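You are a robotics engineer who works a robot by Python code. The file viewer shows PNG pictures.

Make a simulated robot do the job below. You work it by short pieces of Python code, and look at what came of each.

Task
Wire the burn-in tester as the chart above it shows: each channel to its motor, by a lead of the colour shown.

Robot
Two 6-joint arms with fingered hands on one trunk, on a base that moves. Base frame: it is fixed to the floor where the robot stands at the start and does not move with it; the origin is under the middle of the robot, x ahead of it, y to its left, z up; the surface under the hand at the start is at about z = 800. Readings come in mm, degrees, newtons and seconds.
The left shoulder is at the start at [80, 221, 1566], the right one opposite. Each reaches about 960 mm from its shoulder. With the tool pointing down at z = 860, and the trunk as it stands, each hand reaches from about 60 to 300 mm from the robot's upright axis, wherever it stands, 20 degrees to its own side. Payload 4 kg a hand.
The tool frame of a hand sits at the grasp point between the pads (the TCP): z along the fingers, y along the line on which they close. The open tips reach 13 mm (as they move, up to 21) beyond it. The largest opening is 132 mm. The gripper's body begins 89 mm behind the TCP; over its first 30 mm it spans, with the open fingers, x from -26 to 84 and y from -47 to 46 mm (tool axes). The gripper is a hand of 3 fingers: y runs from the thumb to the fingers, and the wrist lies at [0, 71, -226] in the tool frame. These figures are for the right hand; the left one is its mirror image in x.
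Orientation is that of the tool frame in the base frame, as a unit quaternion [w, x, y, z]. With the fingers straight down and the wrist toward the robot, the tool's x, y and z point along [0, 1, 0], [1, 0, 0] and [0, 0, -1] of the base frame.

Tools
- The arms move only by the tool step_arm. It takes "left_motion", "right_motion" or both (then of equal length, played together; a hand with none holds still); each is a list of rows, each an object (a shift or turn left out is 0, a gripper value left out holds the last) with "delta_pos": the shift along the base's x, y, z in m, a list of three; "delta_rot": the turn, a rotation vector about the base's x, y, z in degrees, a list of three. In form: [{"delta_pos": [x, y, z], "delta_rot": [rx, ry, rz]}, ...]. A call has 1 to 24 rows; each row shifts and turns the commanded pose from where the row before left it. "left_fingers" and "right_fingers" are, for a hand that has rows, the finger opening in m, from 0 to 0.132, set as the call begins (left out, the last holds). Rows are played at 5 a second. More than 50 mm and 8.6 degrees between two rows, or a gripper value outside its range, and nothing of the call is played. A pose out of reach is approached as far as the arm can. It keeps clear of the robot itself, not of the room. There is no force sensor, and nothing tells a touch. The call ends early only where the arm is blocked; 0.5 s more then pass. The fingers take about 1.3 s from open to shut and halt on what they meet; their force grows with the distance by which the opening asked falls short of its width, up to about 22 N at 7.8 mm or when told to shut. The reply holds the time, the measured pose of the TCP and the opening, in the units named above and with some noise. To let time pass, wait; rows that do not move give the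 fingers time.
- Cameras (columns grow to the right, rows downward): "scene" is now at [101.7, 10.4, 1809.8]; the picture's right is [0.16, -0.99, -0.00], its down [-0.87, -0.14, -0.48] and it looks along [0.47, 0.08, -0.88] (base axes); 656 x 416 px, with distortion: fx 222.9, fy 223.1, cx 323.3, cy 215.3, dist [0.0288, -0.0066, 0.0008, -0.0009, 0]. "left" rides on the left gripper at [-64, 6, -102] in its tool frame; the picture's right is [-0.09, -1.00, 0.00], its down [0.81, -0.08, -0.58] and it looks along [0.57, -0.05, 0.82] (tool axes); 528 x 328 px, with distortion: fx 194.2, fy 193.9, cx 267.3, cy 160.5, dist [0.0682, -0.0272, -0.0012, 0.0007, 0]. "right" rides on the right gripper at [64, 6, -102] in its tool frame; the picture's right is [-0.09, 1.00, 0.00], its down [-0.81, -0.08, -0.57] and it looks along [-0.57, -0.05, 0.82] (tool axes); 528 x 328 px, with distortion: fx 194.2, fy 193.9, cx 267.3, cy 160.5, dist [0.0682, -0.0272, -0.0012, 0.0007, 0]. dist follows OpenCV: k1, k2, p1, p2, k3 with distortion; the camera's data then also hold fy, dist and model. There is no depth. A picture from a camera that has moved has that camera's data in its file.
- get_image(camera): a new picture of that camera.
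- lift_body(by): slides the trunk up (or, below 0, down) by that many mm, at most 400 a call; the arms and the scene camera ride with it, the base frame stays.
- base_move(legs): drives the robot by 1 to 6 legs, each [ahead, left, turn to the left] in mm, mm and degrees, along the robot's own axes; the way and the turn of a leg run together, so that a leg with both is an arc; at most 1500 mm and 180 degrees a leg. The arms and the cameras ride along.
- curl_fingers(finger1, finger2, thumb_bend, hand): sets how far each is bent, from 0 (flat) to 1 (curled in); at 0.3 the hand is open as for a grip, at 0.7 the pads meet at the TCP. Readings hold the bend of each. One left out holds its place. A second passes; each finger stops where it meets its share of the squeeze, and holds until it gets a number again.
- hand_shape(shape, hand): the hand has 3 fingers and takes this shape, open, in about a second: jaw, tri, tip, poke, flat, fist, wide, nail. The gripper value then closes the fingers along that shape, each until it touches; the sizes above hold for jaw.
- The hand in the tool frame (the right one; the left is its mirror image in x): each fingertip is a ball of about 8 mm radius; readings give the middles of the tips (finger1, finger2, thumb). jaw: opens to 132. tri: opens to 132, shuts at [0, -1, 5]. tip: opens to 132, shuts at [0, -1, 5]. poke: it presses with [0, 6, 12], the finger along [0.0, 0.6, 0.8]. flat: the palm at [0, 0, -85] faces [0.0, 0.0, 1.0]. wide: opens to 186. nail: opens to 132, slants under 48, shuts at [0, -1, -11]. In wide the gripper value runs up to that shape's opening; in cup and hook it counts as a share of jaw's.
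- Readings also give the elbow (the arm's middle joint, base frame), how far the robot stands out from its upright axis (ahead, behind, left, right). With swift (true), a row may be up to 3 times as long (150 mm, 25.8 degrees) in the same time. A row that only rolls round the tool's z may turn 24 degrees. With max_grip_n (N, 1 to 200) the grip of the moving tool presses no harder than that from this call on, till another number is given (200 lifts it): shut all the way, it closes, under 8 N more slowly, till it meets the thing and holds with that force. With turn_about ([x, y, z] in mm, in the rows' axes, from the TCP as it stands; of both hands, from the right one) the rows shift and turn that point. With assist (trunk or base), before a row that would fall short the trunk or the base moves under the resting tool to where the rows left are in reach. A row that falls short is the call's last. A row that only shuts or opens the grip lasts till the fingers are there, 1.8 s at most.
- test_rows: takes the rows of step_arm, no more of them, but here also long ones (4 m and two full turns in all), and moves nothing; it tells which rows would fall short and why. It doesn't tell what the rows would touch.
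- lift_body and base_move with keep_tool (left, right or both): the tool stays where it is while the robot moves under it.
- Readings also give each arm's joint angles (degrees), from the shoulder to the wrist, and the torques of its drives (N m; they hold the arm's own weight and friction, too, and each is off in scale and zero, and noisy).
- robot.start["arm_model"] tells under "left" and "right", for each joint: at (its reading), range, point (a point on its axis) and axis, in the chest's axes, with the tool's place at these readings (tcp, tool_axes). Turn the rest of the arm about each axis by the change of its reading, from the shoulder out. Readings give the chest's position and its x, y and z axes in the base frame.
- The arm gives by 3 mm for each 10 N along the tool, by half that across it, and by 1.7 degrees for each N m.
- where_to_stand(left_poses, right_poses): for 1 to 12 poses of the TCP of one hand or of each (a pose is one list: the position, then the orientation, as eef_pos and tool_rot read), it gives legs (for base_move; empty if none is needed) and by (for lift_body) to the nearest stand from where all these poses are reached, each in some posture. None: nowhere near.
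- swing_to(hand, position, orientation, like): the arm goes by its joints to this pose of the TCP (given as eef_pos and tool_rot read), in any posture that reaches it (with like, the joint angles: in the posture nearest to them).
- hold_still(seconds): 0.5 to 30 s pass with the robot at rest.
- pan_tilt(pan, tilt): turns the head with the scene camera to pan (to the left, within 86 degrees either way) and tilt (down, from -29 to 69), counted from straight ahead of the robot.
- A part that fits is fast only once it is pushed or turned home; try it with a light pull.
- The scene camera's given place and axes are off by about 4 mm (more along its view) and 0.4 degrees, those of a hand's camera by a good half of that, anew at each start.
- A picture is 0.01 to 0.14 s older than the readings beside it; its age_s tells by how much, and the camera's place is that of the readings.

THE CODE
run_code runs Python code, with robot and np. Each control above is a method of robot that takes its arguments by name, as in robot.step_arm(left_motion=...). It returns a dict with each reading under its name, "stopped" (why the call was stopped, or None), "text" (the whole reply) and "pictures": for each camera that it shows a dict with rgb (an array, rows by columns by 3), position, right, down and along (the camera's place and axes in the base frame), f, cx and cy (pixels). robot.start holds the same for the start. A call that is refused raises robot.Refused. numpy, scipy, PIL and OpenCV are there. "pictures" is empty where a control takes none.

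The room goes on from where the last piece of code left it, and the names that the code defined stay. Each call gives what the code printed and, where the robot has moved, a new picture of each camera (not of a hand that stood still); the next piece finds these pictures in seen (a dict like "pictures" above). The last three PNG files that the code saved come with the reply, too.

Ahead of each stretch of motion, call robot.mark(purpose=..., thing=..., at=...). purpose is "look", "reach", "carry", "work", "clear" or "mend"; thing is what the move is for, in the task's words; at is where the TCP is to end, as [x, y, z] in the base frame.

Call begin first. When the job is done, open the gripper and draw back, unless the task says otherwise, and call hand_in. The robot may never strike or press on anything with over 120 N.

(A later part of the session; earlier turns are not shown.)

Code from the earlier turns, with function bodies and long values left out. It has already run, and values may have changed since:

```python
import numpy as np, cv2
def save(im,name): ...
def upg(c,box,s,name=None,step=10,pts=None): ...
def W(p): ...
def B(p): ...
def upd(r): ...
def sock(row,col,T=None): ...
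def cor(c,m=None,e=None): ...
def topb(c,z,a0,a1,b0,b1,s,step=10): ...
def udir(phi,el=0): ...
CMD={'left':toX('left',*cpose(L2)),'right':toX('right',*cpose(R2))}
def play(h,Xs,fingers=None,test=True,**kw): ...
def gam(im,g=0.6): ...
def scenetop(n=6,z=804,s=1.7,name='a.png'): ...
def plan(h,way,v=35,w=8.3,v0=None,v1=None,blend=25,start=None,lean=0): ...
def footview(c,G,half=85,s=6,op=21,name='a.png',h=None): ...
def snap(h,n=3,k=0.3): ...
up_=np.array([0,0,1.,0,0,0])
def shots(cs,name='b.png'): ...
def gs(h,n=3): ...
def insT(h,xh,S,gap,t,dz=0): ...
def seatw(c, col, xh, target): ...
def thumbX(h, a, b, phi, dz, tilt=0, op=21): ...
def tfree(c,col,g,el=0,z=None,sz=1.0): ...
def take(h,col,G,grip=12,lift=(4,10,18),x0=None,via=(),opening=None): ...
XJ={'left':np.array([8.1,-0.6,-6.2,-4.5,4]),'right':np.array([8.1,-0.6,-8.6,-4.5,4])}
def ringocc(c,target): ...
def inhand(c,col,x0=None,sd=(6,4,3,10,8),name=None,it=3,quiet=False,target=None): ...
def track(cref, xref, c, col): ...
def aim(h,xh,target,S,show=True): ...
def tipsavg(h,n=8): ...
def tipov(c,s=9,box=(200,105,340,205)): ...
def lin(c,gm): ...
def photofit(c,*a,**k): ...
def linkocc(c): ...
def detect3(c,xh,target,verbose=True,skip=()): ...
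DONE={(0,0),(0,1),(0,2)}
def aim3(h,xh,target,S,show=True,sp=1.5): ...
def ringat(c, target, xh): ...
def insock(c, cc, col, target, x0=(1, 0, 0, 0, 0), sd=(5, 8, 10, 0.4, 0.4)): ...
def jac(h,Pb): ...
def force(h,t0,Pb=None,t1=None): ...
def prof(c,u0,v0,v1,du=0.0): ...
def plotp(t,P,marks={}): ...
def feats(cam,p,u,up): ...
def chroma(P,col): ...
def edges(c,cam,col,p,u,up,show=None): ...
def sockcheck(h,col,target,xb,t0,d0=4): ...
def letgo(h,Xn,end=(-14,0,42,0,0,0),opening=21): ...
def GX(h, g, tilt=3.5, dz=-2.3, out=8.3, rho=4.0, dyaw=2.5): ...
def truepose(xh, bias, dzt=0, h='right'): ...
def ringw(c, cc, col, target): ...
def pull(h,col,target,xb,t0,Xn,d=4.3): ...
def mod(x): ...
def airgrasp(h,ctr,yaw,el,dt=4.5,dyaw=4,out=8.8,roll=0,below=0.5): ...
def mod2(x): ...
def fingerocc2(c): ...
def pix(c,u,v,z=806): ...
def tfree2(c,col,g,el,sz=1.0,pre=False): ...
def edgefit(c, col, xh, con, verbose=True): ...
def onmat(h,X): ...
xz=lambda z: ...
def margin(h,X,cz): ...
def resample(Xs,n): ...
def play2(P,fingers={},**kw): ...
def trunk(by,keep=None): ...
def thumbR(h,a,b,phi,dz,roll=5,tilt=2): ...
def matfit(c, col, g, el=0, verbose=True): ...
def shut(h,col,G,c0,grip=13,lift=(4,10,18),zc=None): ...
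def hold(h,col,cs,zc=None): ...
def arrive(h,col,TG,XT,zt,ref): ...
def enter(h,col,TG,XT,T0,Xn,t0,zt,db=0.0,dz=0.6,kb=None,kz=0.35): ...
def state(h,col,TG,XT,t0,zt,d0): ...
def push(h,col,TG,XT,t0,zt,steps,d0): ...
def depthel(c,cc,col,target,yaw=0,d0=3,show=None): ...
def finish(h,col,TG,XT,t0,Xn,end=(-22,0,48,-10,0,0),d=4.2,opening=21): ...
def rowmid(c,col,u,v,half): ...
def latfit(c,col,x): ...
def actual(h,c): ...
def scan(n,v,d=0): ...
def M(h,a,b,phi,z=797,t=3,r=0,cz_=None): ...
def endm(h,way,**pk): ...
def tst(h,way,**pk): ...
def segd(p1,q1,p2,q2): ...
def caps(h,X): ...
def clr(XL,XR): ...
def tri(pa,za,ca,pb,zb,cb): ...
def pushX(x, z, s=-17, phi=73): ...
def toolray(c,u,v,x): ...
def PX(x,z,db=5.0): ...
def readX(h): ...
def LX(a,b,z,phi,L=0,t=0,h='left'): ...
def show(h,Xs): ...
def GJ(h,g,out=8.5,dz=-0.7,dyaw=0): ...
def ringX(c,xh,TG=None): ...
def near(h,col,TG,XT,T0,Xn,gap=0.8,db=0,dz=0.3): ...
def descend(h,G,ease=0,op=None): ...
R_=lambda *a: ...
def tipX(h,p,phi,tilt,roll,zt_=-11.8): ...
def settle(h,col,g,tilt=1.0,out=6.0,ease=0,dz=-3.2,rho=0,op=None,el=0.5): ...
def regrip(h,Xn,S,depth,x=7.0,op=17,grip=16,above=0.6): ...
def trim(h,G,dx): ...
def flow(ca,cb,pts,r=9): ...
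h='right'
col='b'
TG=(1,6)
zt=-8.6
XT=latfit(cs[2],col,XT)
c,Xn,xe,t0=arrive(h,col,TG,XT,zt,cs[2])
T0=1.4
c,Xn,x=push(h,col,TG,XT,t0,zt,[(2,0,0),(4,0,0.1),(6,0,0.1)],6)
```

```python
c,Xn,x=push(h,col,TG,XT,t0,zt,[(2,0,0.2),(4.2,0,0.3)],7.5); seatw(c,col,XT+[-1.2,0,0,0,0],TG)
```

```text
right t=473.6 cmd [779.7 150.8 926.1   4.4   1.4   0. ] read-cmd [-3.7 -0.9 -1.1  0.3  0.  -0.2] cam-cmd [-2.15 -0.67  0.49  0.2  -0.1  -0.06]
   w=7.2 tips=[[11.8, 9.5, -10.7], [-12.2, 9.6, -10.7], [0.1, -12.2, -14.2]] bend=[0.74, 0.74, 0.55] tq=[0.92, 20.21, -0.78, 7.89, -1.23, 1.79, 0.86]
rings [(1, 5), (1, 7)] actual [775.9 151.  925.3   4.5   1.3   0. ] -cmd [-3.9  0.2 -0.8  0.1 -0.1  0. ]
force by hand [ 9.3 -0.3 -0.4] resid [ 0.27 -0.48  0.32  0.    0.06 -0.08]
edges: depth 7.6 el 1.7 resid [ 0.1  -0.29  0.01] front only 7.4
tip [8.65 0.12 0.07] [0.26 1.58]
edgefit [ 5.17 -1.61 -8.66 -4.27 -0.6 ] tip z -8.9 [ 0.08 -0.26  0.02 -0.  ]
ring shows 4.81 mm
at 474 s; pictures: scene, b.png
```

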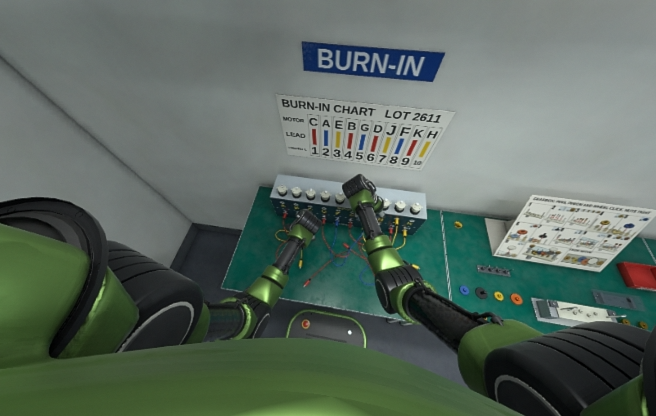

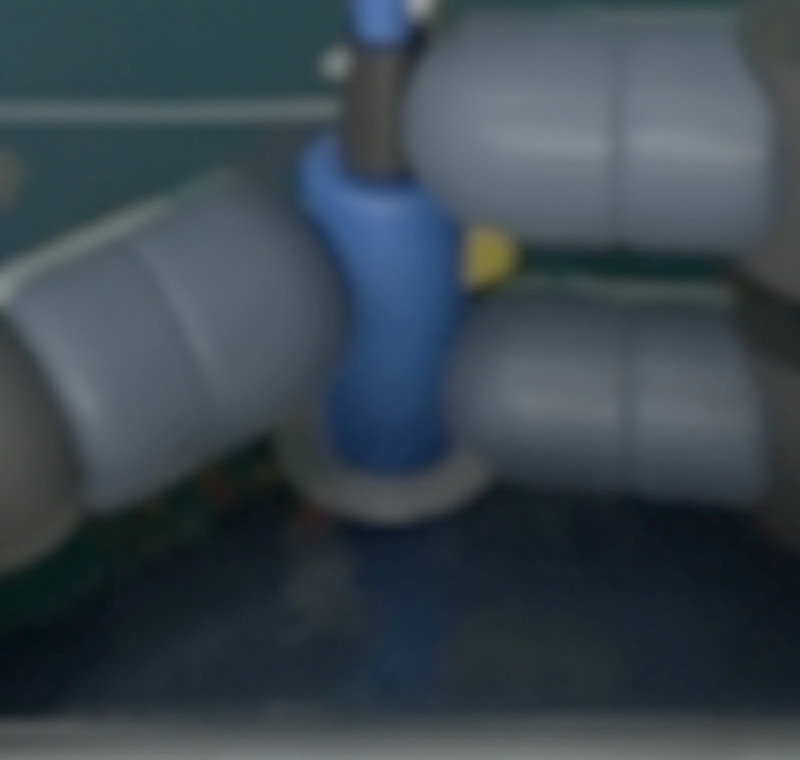

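```python
c,Xn,x=push(h,col,TG,XT,t0,zt,[(1.6,0,0.1)],7.5); seatw(c,col,XT+[-1.2,0,0,0,0],TG)
```

```text
right t=474.0 cmd [781.3 150.8 926.2   4.4   1.4   0. ] read-cmd [-4.9 -1.  -1.2  0.3 -0.1 -0.2] cam-cmd [-3.49 -0.75  0.43  0.24 -0.15 -0.08]
   w=7.2 tips=[[11.8, 9.5, -10.7], [-12.2, 9.6, -10.7], [0.1, -12.2, -14.2]] bend=[0.74, 0.74, 0.55] tq=[1.42, 21.89, -0.97, 8.39, -1.55, 2.52, 1.29]
rings [(1, 5), (1, 7)] actual [776.  151.  925.2   4.5   1.2   0. ] -cmd [-5.3  0.2 -1.   0.1 -0.2  0. ]
force by hand [13.4 -0.6 -1.3] resid [ 0.44 -0.51  0.42 -0.01  0.13 -0.16]
edges: depth 7.3 el 1.1 resid [ 0.08 -0.24  0.01] front only 7.1
tip [ 8.84  0.11 -0.12] [0.23 1.53]
edgefit [ 4.92 -1.61 -8.65 -4.27 -0.57] tip z -8.9 [ 0.08 -0.25  0.02 -0.  ]
ring shows 4.65 mm
at 474 s; pictures: scene, b.png
```

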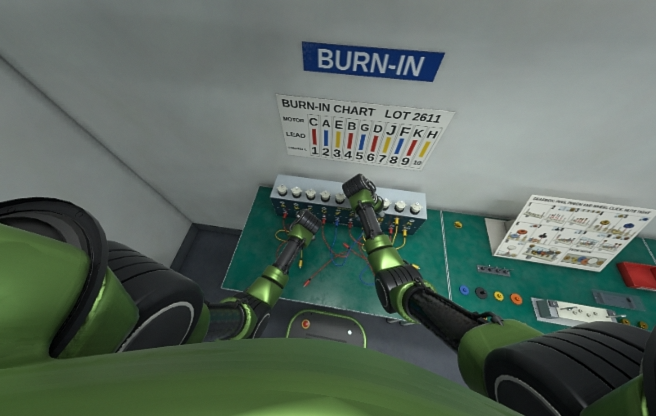

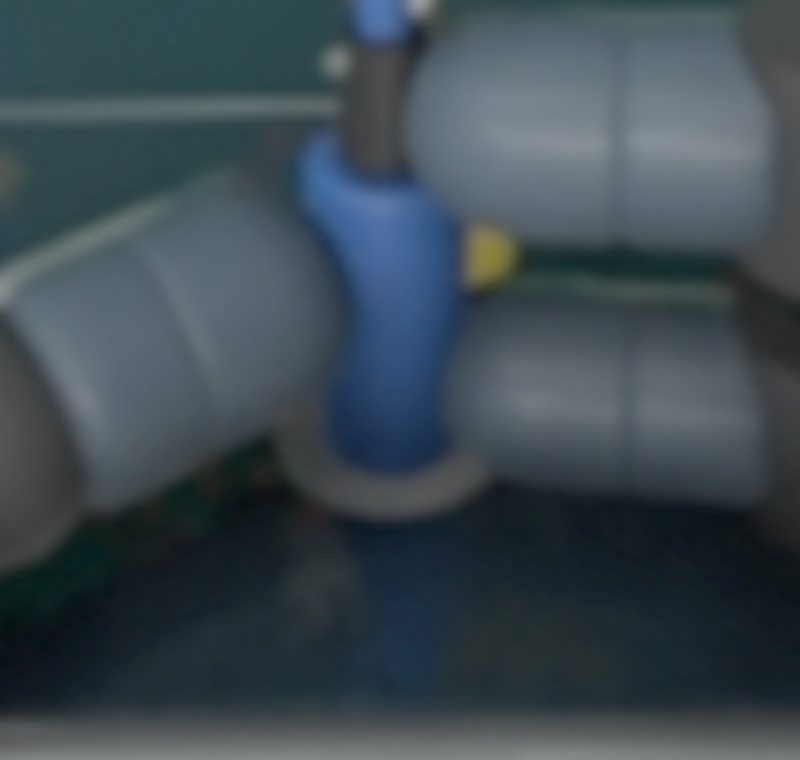

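```python
XT[0]=5.0
c,Xn2,x=pull(h,col,TG,XT,t0,Xn,d=2.8); seatw(c,col,XT,TG)
```

```text
right t=474.8 cmd [773.2 151.  924.4   4.4   1.4   0. ] read-cmd [ 2.4 -1.   0.7  0.1  0.4  0. ] cam-cmd [ 2.78 -0.92  0.62  0.18  0.24  0.01]
   w=7.2 tips=[[11.8, 9.5, -10.7], [-12.2, 9.6, -10.7], [0.1, -12.2, -14.2]] bend=[0.74, 0.74, 0.55] tq=[-1.25, 15.04, -0.9, 6.44, -0.45, 0.14, 0.12]
rings [(1, 5), (1, 7)] actual [775.4 151.  925.4   4.5   1.6   0.1] -cmd [2.2 0.  1.  0.1 0.2 0.1]
force by hand [0.6 0.7 0.6] resid [ 0.83  0.69  0.19  0.08  0.04 -0.08]
edges: depth 7.7 el 1.7 resid [ 0.03 -0.1   0.  ] front only 7.5
ring shows 4.43 mm
at 475 s; pictures: scene, b.png
```

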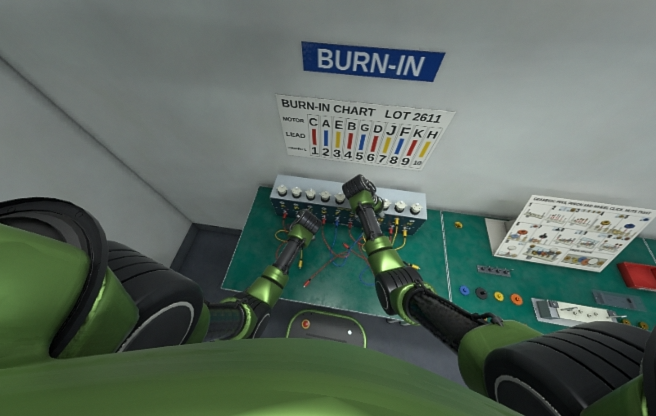

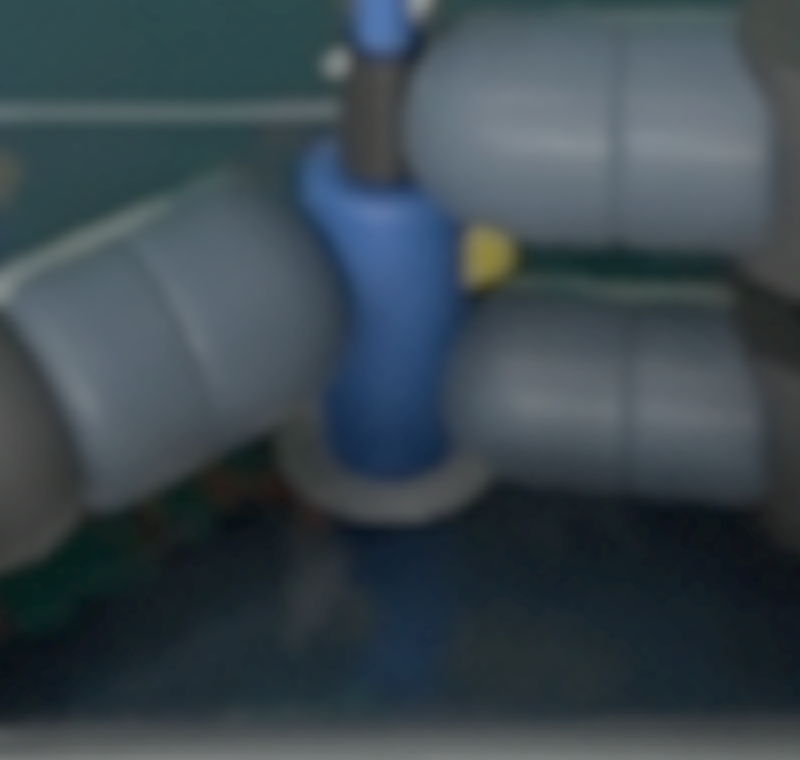

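```python
DONE.add(TG)
letgo(h,Xn2,(-45,-8,38,0,10,0),21)
cr=snap(h,5); save(gam(topb(cor(cr),803,560,800,60,360,4,step=20),0.75),'b.png'); cs_=scenetop()
```

```text
right t=477.4 cmd [729.9 143.  963.4   4.4  11.4   0. ] read-cmd [ 1.8 -0.4  1.   0.2  0.2  0.1] cam-cmd [ 2.07 -0.62  0.5   0.26  0.04  0.15]
   w=21.7 tips=[[11.6, 18.8, -11.0], [-11.7, 18.1, -11.0], [-0.2, -18.9, -11.3]] bend=[0.69, 0.7, 0.48] tq=[-0.6, 11.08, -0.81, 6.52, -0.6, 0.13, 0.12]
at 477 s; pictures: scene, right, b.png, a.png
```

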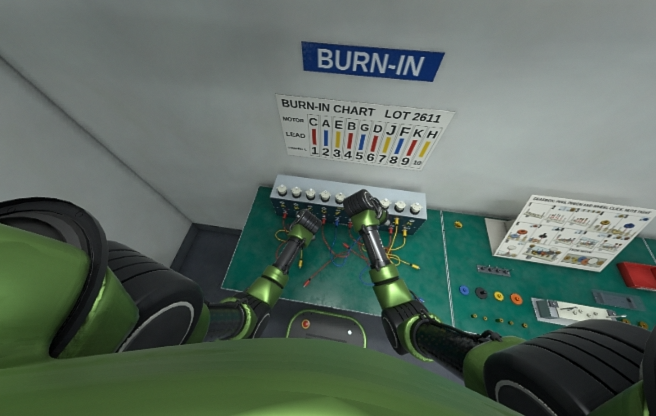

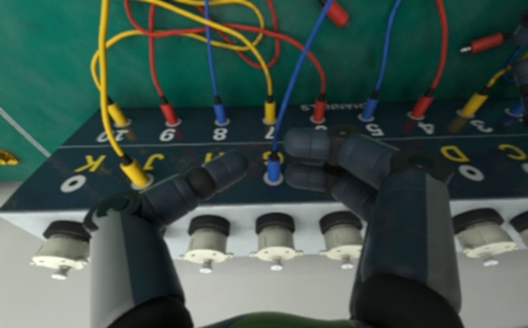

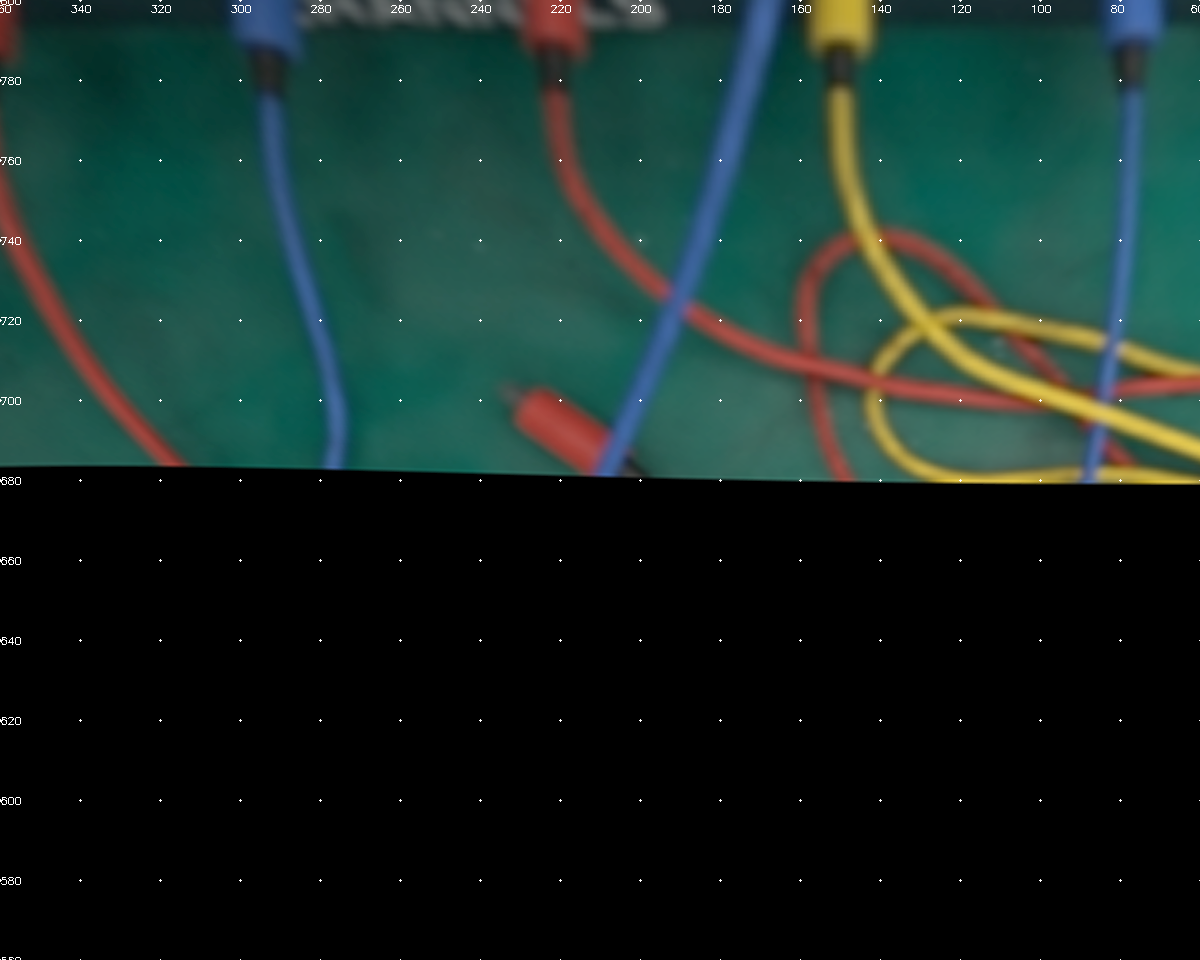

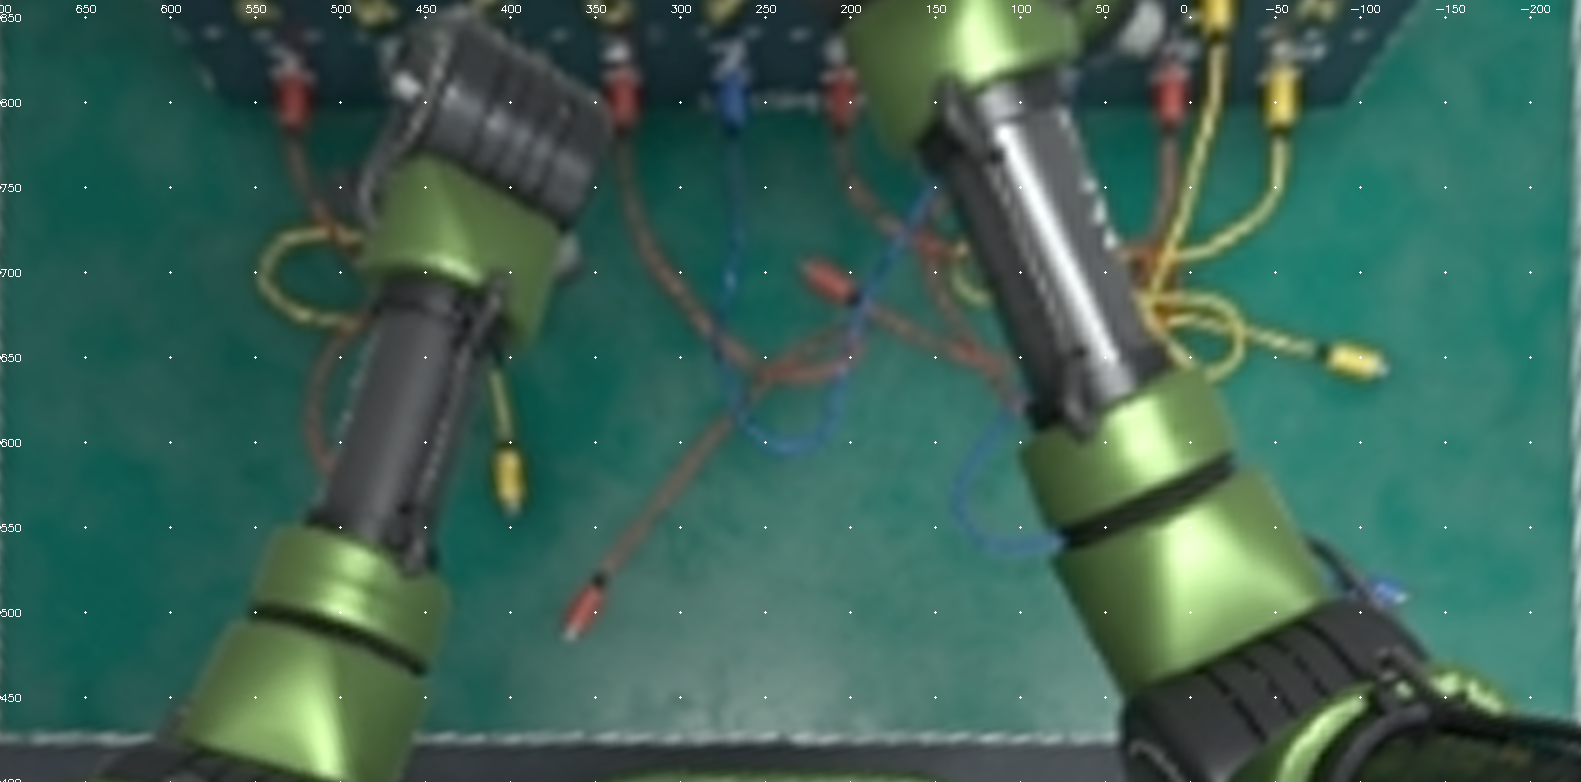

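```python
h='left'; col='r'; TG=(1,2); S=B(sock(*TG)); print(S)
c=snap(h,6); g,im=tfree(c,col,[722,390,-66],-2); save(im,'b.png')
G=GX(h,[722,390,-62],tilt=1,rho=0,dyaw=3,out=5.3,dz=-3.2); print(G); footview(c,G,70,7,op=20);
```

```text
[793.28 397.79 934.55]
left t=477.4 cmd [712.3 393.  843.6 -64.9   1.    0. ] read-cmd [-1.3 -0.1  0.7  0.2  0.1  0.1] cam-cmd [0.69 0.81 0.19 0.1  0.11 0.12]
   w=20.2 tips=[[-11.7, 17.3, -10.7], [11.7, 18.3, -11.3], [0.2, -19.3, -11.9]] bend=[0.69, 0.7, 0.48] tq=[-0.64, 7.62, -0.98, 5.85, -0.07, 0.47, -0.1]
on mat [721.95 390.06 -65.75  -3.5   -0.26] z 805.9 rms 13.7
[719.29 394.39 793.81 -65.     1.     0.  ]
at 477 s; pictures: b.png, a.png
```

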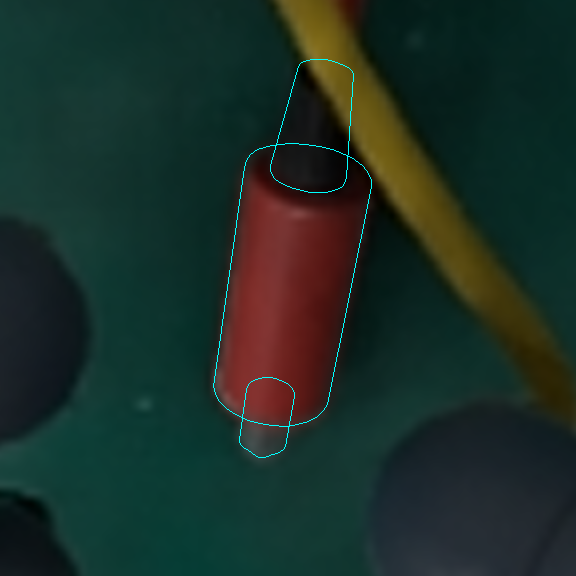

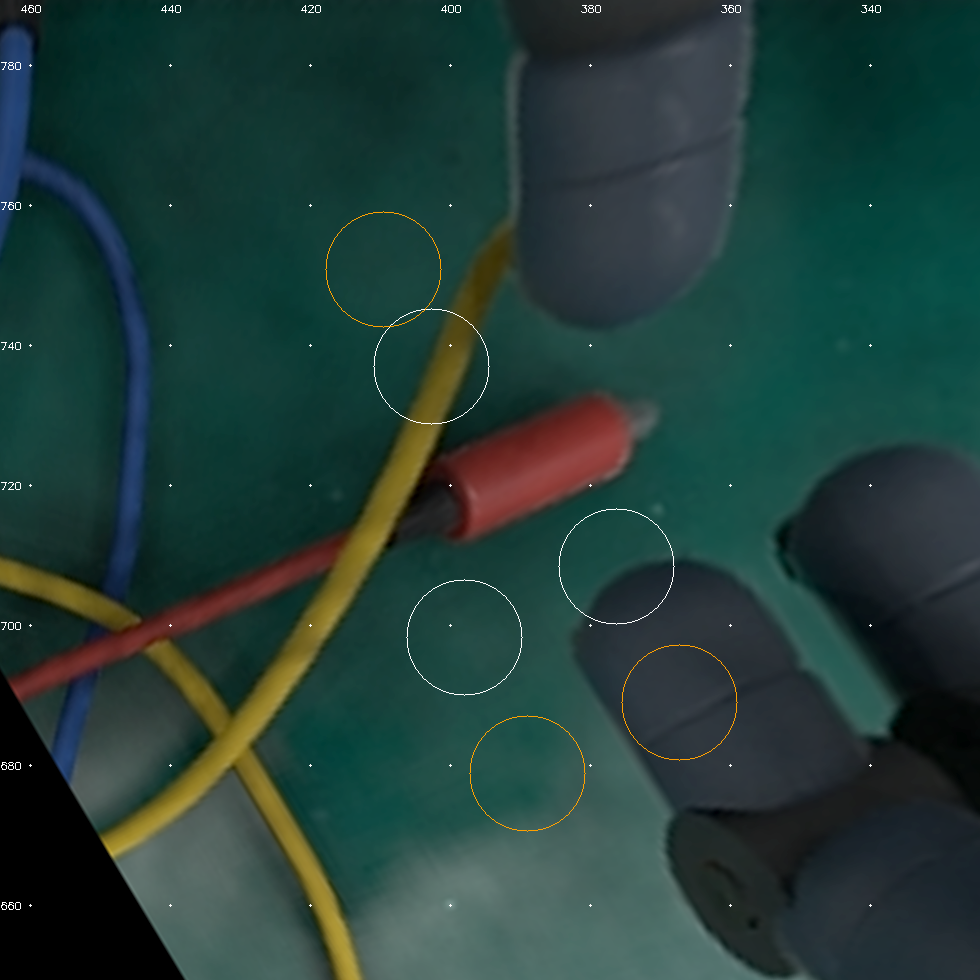

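```python
robot.mark(purpose='reach',thing='free plug of the red lead in channel 1',at=W(G[:3]).round().tolist())
lt=np.r_[udir(G[3]+90)[:2],0,0,0,0]
P=[CMD[h],G-lt*10+up_*42,G-lt*11+up_*31,G-lt*9+up_*21,G-lt*4+up_*14,G-lt*0.5+up_*9]
play(h,P); tq0=[-0.64,7.62,-0.98,5.85,-0.07,0.47,-0.1]
c=snap(h,5,k=0.2); force(h,tq0); g2,im=matfit(c,col,[722,390,-66],-2); save(im,'b.png'); save(gam(upg(c,(130,40,528,328),3,step=0),0.6),'a.png')
```

```text
left t=479.1 cmd [718.8 394.2 802.8 -65.    1.    0. ] read-cmd [-1.6  0.1  0.5 -0.4  0.1  0.3] cam-cmd [-1.78 -0.1   0.39 -0.31  0.27  0.36]
   w=19.9 tips=[[-11.7, 17.3, -10.7], [11.7, 18.3, -11.3], [0.0, -18.2, -13.6]] bend=[0.69, 0.7, 0.49] tq=[-0.37, 7.02, -0.02, 3.4, -0.1, 0.51, -0.06]
force by hand [ 3.8  0.8 -8.4] resid [ 0.36 -0.7   0.22  0.05  0.03 -0.02]
on mat [724.51 394.59 -69.01   3.17  -0.41] z 805.7 rms 8.3
matfit [724.85 393.71 -69.01 805.58   0.3 ] [ 0.06 -0.21  0.02]
at 479 s; pictures: scene, left, b.png, a.png
```

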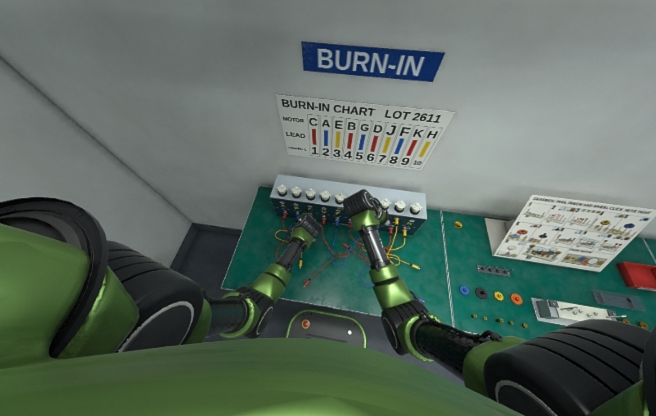

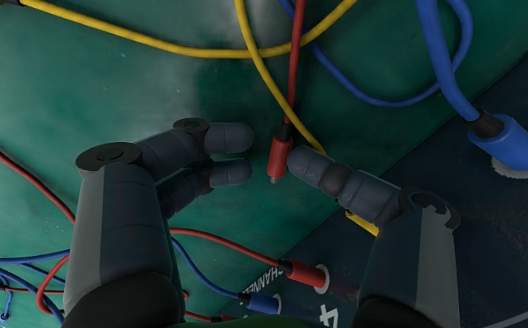

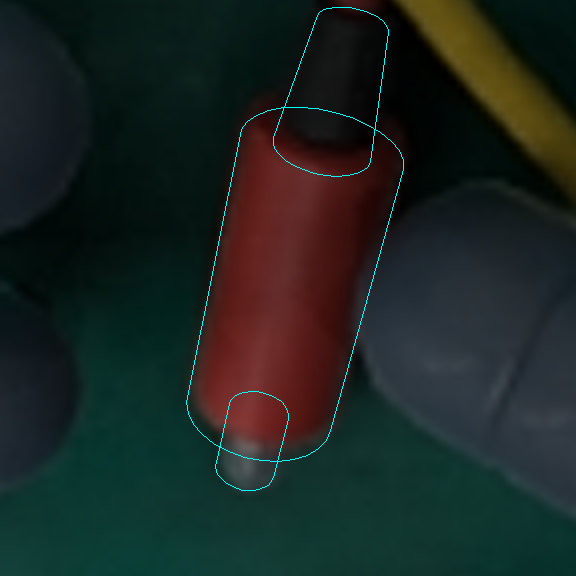

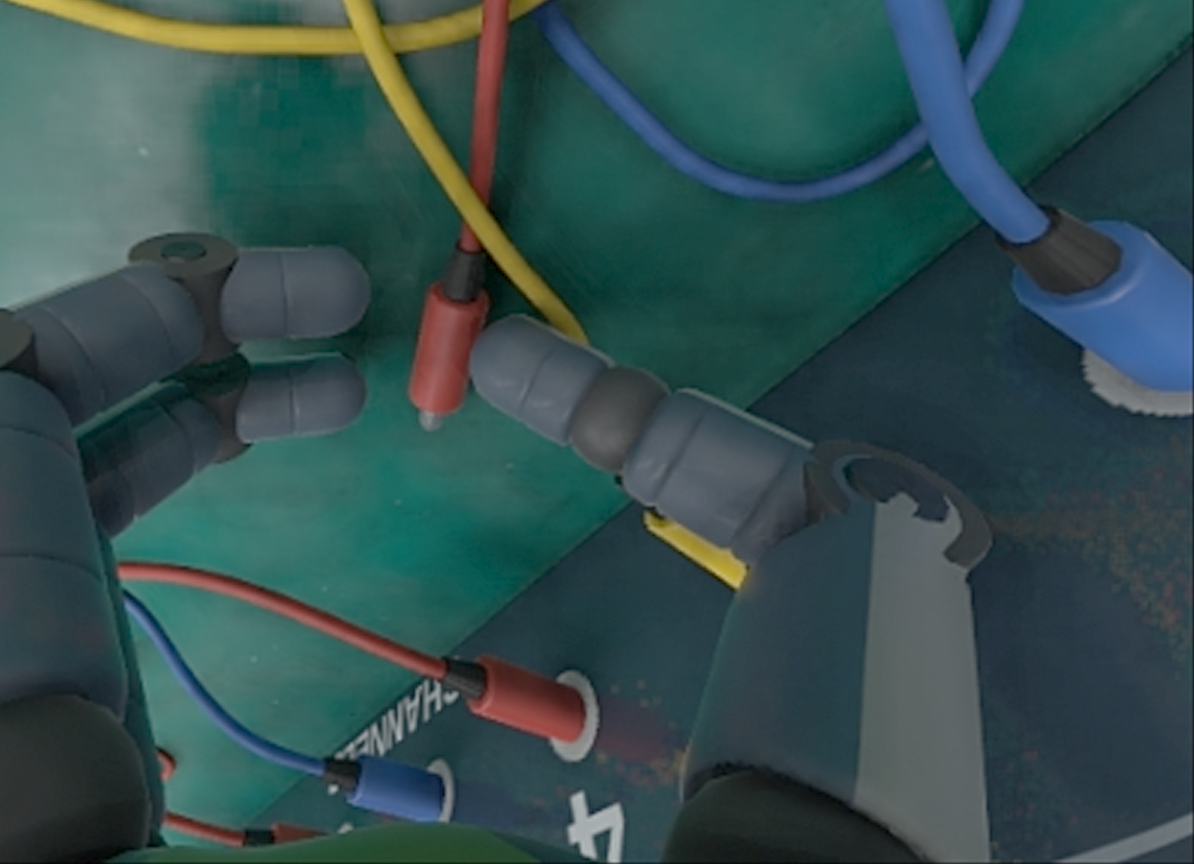

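```python
G=GX(h,[g2[0],g2[1],-55],tilt=1,rho=0,dyaw=3,out=5.3,dz=-3.2); print(G)
X=CMD[h].copy(); Y=G+up_*8.5
play(h,[X,Y,G+up_*4,G],test=False)
c0=gs(h,5); shots((c0,)); force(h,tq0)
Xa=actual(h,c0); print('at',Xa); xa,_=inhand(c0,col,np.r_[5.5,-1,-8,10,1]); Xa[2]=0.5*(Xa[2]+797.7); x=edgefit(c0,col,xa,onmat(h,Xa))
save(gam(upg(c0,(130,40,528,328),3,step=0),0.6),'a.png')
```

```text
[721.63 397.73 793.81 -58.     1.     0.  ]
left t=480.4 cmd [721.6 397.7 793.8 -58.    1.    0. ] read-cmd [-0.4 -1.   4.  -0.2  0.1  0.5] cam-cmd [ 2.06 -1.99  4.22 -0.24  0.13  0.48]
   w=20.9 tips=[[-11.7, 17.3, -10.7], [11.7, 18.3, -11.3], [0.8, -19.5, -12.0]] bend=[0.69, 0.7, 0.48] tq=[-0.38, 4.64, -0.18, 0.73, 0.25, -0.05, -0.24]
force by hand [  1.9   1.4 -13. ] resid [ 0.46 -1.84  0.51  0.03  0.03  0.03]
at [723.68 395.74 798.73 -58.24   1.13   0.48]
inhand [ 4.28 -4.26 -6.51  6.54 -4.68] rms 5.3
edgefit [ 4.14 -4.26 -7.6   6.54 -0.95] tip z -7.9 [ 0.09 -0.28  0.02  0.  ]
at 480 s; pictures: scene, left, b.png, a.png
```

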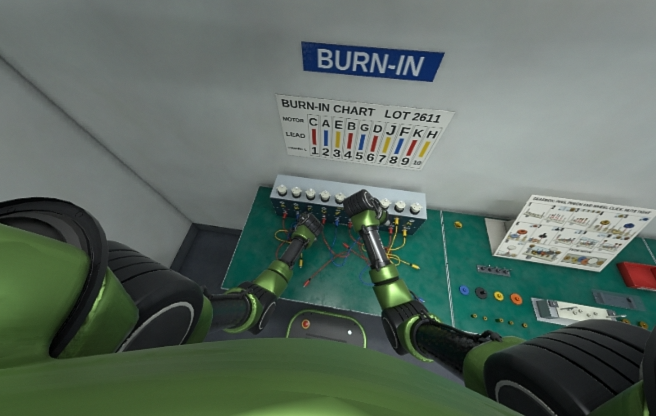

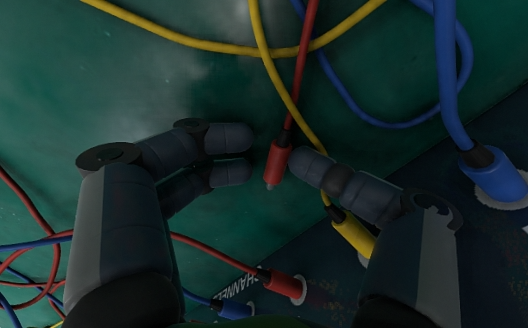

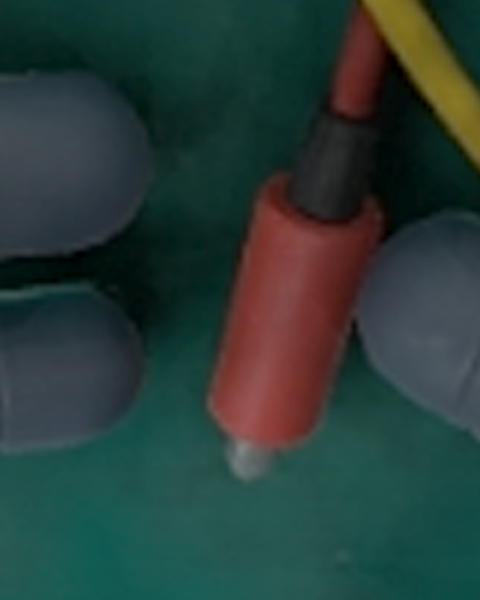

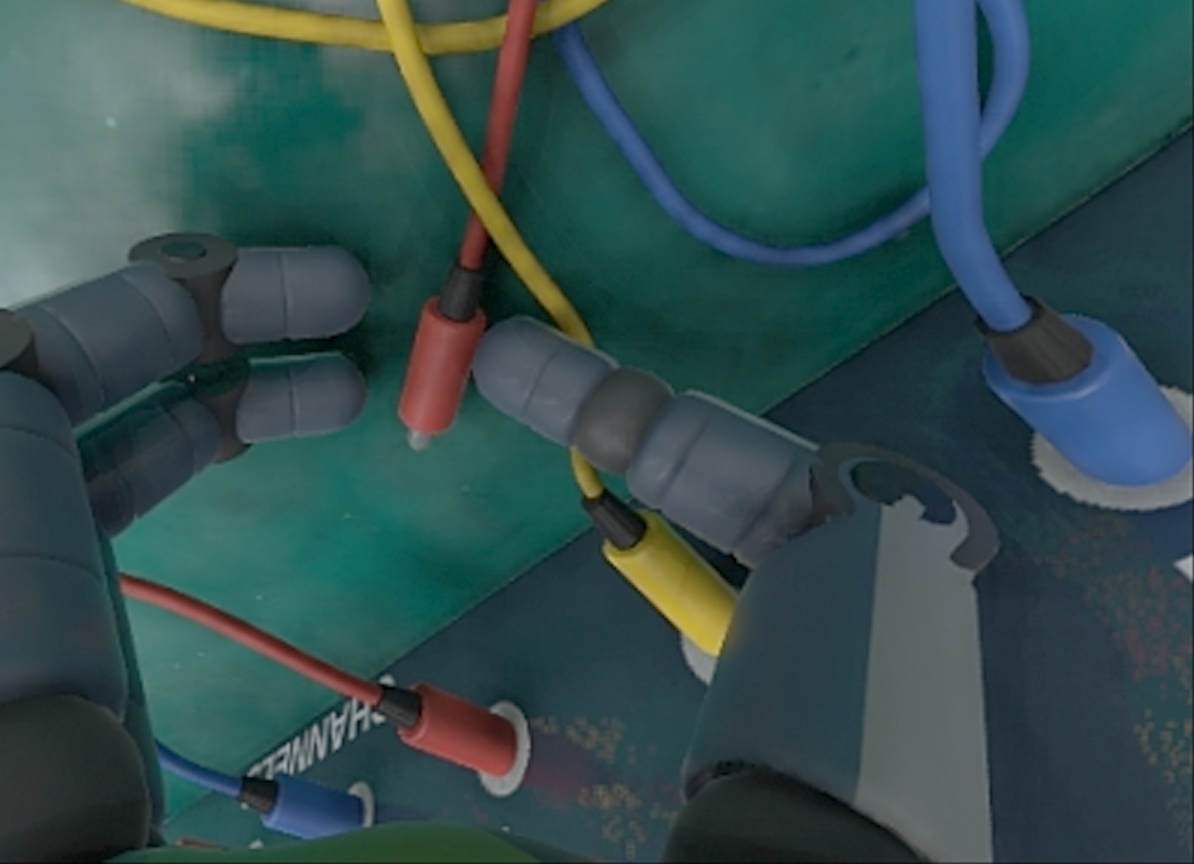

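```python
upd(robot.step_arm(left_motion=[{'delta_pos':[0,0,0]}],left_fingers=0.0,max_grip_n=13))
c1=gs(h,5); shots((c0,c1),'a.png'); force(h,tq0)
Xa=actual(h,c1); print('at',Xa); xa,_=inhand(c1,col,XJ[h]); Xa[2]=0.5*(Xa[2]+797.7); x=edgefit(c1,col,xa,onmat(h,Xa))
```

```text
left t=481.7 cmd [721.6 397.7 793.8 -58.    1.    0. ] read-cmd [ 1.3 -0.4  2.  -0.1  0.2 -0.1] cam-cmd [ 1.4  -2.4   3.68 -0.16  0.2   0.26]
   w=8.1 tips=[[-12.6, 9.5, -11.9], [11.9, 10.8, -12.0], [0.4, -12.0, -14.6]] bend=[0.74, 0.73, 0.55] tq=[-0.23, 3.84, -0.6, 2.05, 0.43, -0.22, -0.17]
force by hand [-0.8  0.3 -8.8] resid [-0.33 -0.79  0.04 -0.04  0.07 -0.07]
at [723.02 395.32 798.19 -58.16   1.2    0.26]
inhand [ 4.18 -0.1  -7.81 -0.52 -2.44] rms 4.7
edgefit [ 4.8  -0.1  -8.01 -0.52 -1.37] tip z -8.5 [ 0.11 -0.36  0.03  0.  ]
at 482 s; pictures: scene, left, a.png
```

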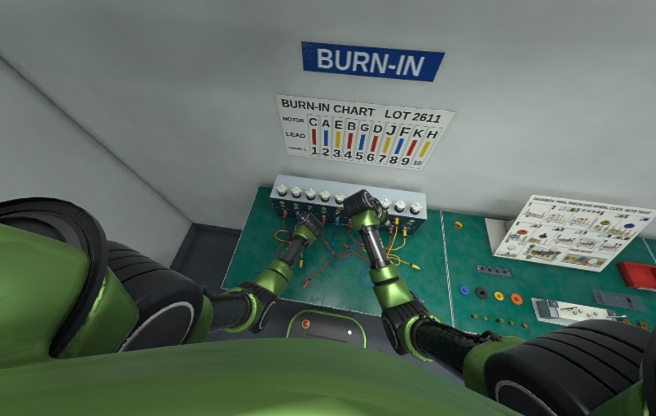

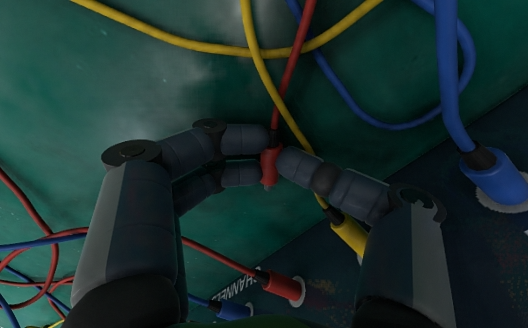

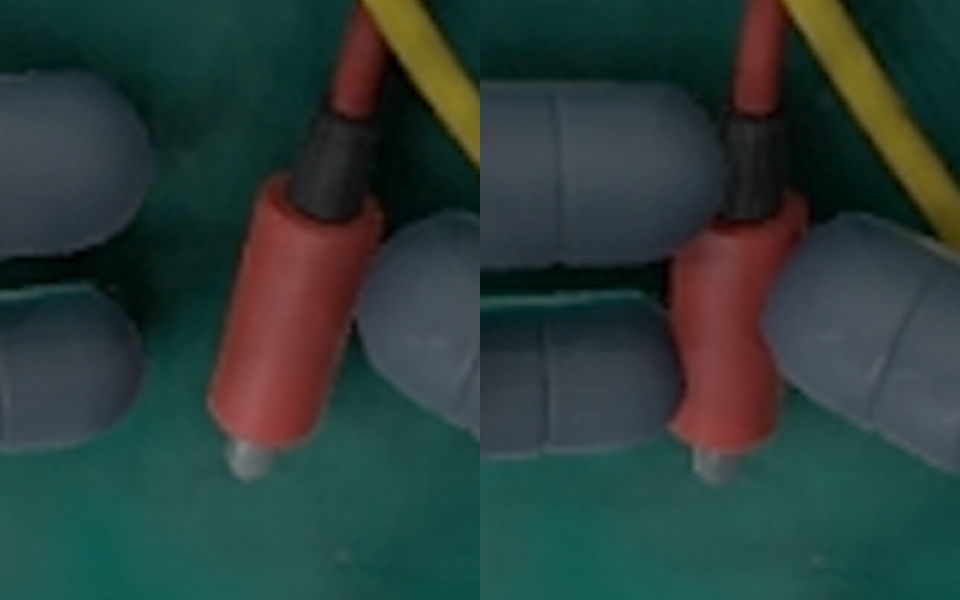

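```python
robot.mark(purpose='carry',thing='red lead from channel 1 to motor C',at=W(insT(h,np.r_[5,0,-8.3,-1,-1],S,5,1,0.5)[:3]).round().tolist())
lt=np.r_[udir(G[3]+90)[:2],0,0,0,0]
play(h,[G,G+up_*5,G+up_*13-lt*2,G+up_*25-lt*6],test=False)
c2=gs(h,5); shots((c0,c1,c2)); XT,zt,cs=hold(h,col,(c0,c1,c2)); XT=latfit(cs[2],col,XT); print(XT,zt)
```

```text
left t=483.1 cmd [716.5 394.5 818.8 -58.    1.    0. ] read-cmd [-0.2 -0.5 -0.8 -0.1  0.  -0.2] cam-cmd [ 0.78  0.63 -0.83 -0.18  0.06 -0.17]
   w=6.6 tips=[[-12.6, 9.5, -11.9], [11.9, 10.8, -12.0], [0.2, -12.0, -12.7]] bend=[0.74, 0.73, 0.55] tq=[-2.03, 7.55, 0.0, 5.61, 0.14, 0.42, -0.07]
height read 798.2
inhand [ 4.18 -0.1  -7.81 -0.52 -2.44] rms 4.7
inhand [ 4.81 -0.41 -6.45 -2.13 -5.03] rms 5.0
edgefit [ 4.8  -0.1  -8.01 -0.52 -1.37] tip z -8.5 [ 0.11 -0.36  0.03  0.  ]
edgefit [ 3.98 -0.41 -8.27 -2.13 -0.94] tip z -8.6 [ 0.14 -0.44  0.03 -0.01]
latfit [ 3.98 -0.58 -8.27 -3.06 -0.94] widths 6.6 14.8
[ 3.98 -0.58 -8.27 -3.06 -0.94] -8.198278784900179
at 483 s; pictures: scene, left, b.png
```

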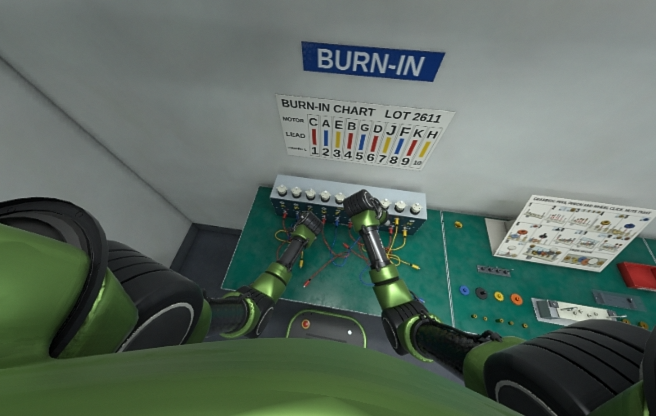

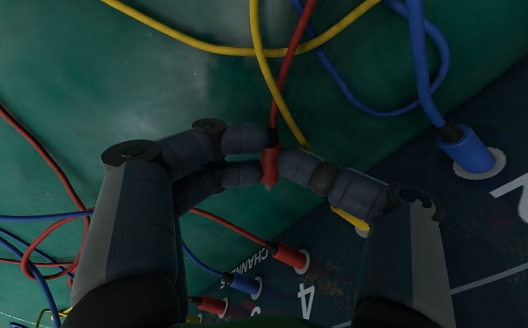

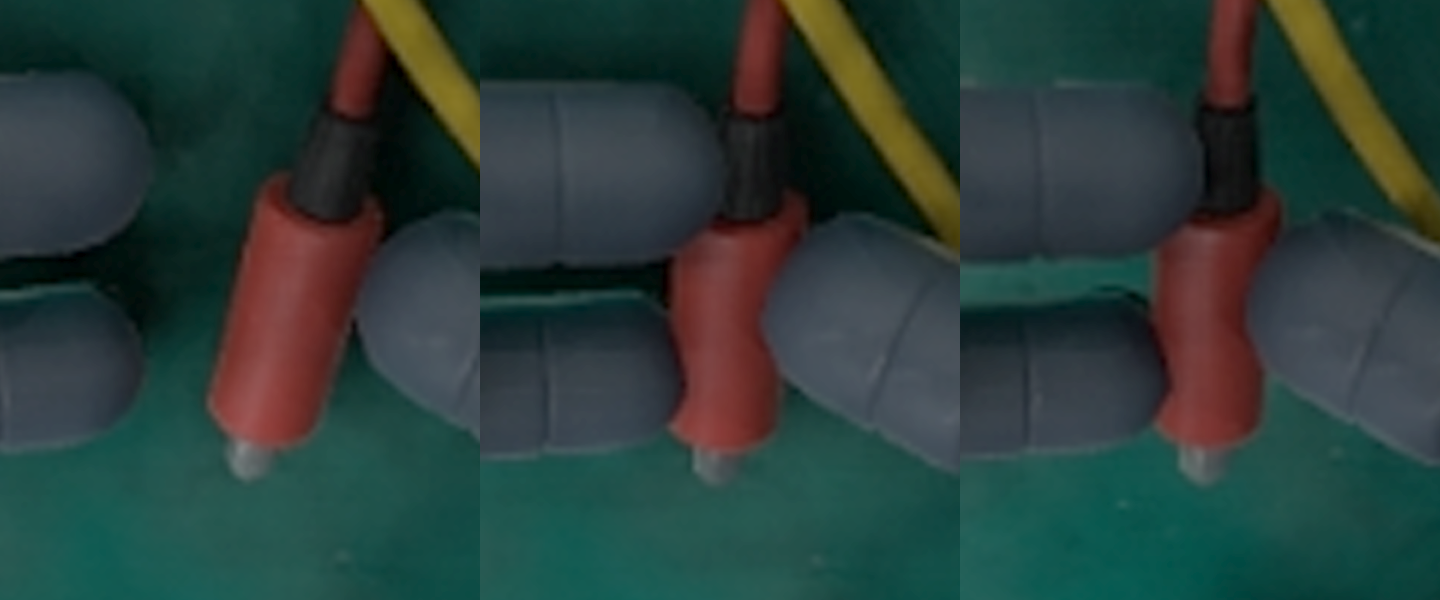

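```python
XT[0]=4.2; T0=1.2; F=insT(h,XT,S,5,T0,0.5); print(F)
way=[[714,386,840,-58,1,0],[708,350,868,-52,3,-3],[712,368,915,-22,8,-3],F+[-30,0,0,0,4,0],F]
P=plan(h,way,v=26,v0=10,v1=5); ok=show(h,P); print(ok,min(clr(x,CMD['right']) for x in P))
assert ok and min(clr(x,CMD['right']) for x in P)>25
play(h,P)
c,Xn,xe,t0=arrive(h,col,TG,XT,zt,cs[2])
```

```text
[763.74 397.36 925.93  -2.95   1.2    0.  ]
12 rows, margins [55, 55, 55, 49, 43, 38, 33, 27, 22, 17, 15, 15, 15] err 0.0
True 21
Traceback (most recent call last):
  File "code309", line 4, in <module>
    assert ok and min(clr(x,CMD['right']) for x in P)>25
           ^^^^^^^^^^^^^^^^^^^^^^^^^^^^^^^^^^^^^^^^^^^^^
AssertionError
at 483 s; pictures: none, as the robot has not moved
```

```python
way=[[714,386,840,-58,1,0],[706,358,866,-55,3,0],[712,380,915,-24,8,2],F+[-30,0,0,0,4,0],F]
P=plan(h,way,v=26,v0=10,v1=5); ok=show(h,P); m_=min(clr(x,CMD['right']) for x in P); print(ok,m_)
assert ok and m_>30
play(h,P)
c,Xn,xe,t0=arrive(h,col,TG,XT,zt,cs[2])
```

```text
12 rows, margins [55, 55, 55, 50, 45, 39, 34, 28, 22, 17, 15, 15, 15] err 0.0
True 20
Traceback (most recent call last):
  File "code310", line 3, in <module>
    assert ok and m_>30
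           ^^^^^^^^^^^^
AssertionError
at 483 s; pictures: none, as the robot has not moved
```

```python
print([clr(x,CMD['right']) for x in P]); print(CMD['right'])
for XR in ([715,100,963,4,12,0],[700,90,955,10,14,0],[700,80,950,20,14,5]): print(XR,[clr(x,XR) for x in P[::2]],M('right',XR[0],XR[1],XR[3],z=XR[2],t=XR[4],r=XR[5]))
```

```text
[103, 94, 78, 58, 46, 38, 30, 23, 20, 24, 33, 39, 41]
[730.53 142.84 963.59   4.55  11.45   0.1 ]
[715, 100, 963, 4, 12, 0] [137, 111, 78, 66, 60, 77, 85] 14(e 99)
[700, 90, 955, 10, 14, 0] [147, 122, 89, 79, 80, 102, 108] 21(e103)
[700, 80, 950, 20, 14, 5] [176, 158, 128, 119, 120, 141, 148] 30(e106)
at 483 s; pictures: none, as the robot has not moved
```

```python
XR=R_(690,105,948,35,16,0); print(XR)
PR=plan('right',[XR],v=20); print(show('right',PR))
way=[[714,386,840,-58,1,0],[708,352,868,-52,3,-2],[712,370,915,-22,8,-1],F+[-30,0,0,0,4,0],F]
PL=plan(h,way,v=26,v0=10,v1=5); ok=show(h,PL)
PR=np.vstack([PR]+[PR[-1:]]*(len(PL)-len(PR)))
cl_=[clr(x,y) for x,y in zip(PL,PR)]; print(cl_)
assert ok and min(cl_)>35
play2({'left':PL,'right':PR})
c,Xn,xe,t0=arrive(h,col,TG,XT,zt,cs[2])
```

```text
[690.   105.   948.    35.    14.7   -6.32]
5 rows, margins [12, 16, 22, 28, 35, 39] err 0.0
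True
12 rows, margins [55, 55, 55, 49, 43, 38, 33, 27, 22, 17, 15, 15, 15] err 0.0
[103, 96, 87, 77, 80, 88, 86, 88, 96, 108, 115, 118, 120]
left t=486.2 cmd [763.7 397.4 925.9  -2.9   1.2   0. ] read-cmd [-0.4  0.4 -1.8  0.1  0.  -0.2] cam-cmd [ 0.01  0.59 -0.61  0.07 -0.02 -0.2 ]
   w=0.0 tips=[[-12.7, 2.8, -13.0], [12.4, 2.9, -12.8], [0.1, -4.5, -14.8]] bend=[0.77, 0.77, 0.61] tq=[-1.21, 13.97, -0.47, 4.73, -0.23, 0.15, -0.11]
rings [(1, 1), (1, 3), (1, 5)] actual-cmd [ 0.8   0.38 -0.21 -0.05 -0.   -0.24] tip [-4.2   0.38  0.28] [0.07 2.12]
Traceback (most recent call last):
  File "code312", line 9, in <module>
    c,Xn,xe,t0=arrive(h,col,TG,XT,zt,cs[2])
               ~~~~~~^^^^^^^^^^^^^^^^^^^^^^
  File "code164", line 6, in arrive
    S=B(sock(*TG)); c,Xn=aim3(h,XT,TG,S); shots((ref,c),'a.png'); xe=edgefit(c,col,XT,xz(zt))
                                                                     ~~~~~~~^^^^^^^^^^^^^^^^^
  File "code148", line 5, in edgefit
    o,_=edges(c,tc,col,*hpar(h)(xh),UPT); o=o-EB[h]
        ~~~~~^^^^^^^^^^^^^^^^^^^^^^^^^^^
  File "code112", line 14, in edges
    ib=b+150; g=np.gradient(gaussian_filter(ch,5)); j=ib+int(np.argmin(g[ib:])); hi=ch[j-30]; l2=max(ch[min(j+30,len(ch)-1)],-10); fr=cross(ch,j-30,1,(hi+l2)/2)
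                                                             ~~~~~~~~~^^^^^^^^
ValueError: attempt to get argmin of an empty sequence
at 486 s; pictures: scene, right, left, b.png, a.png
```

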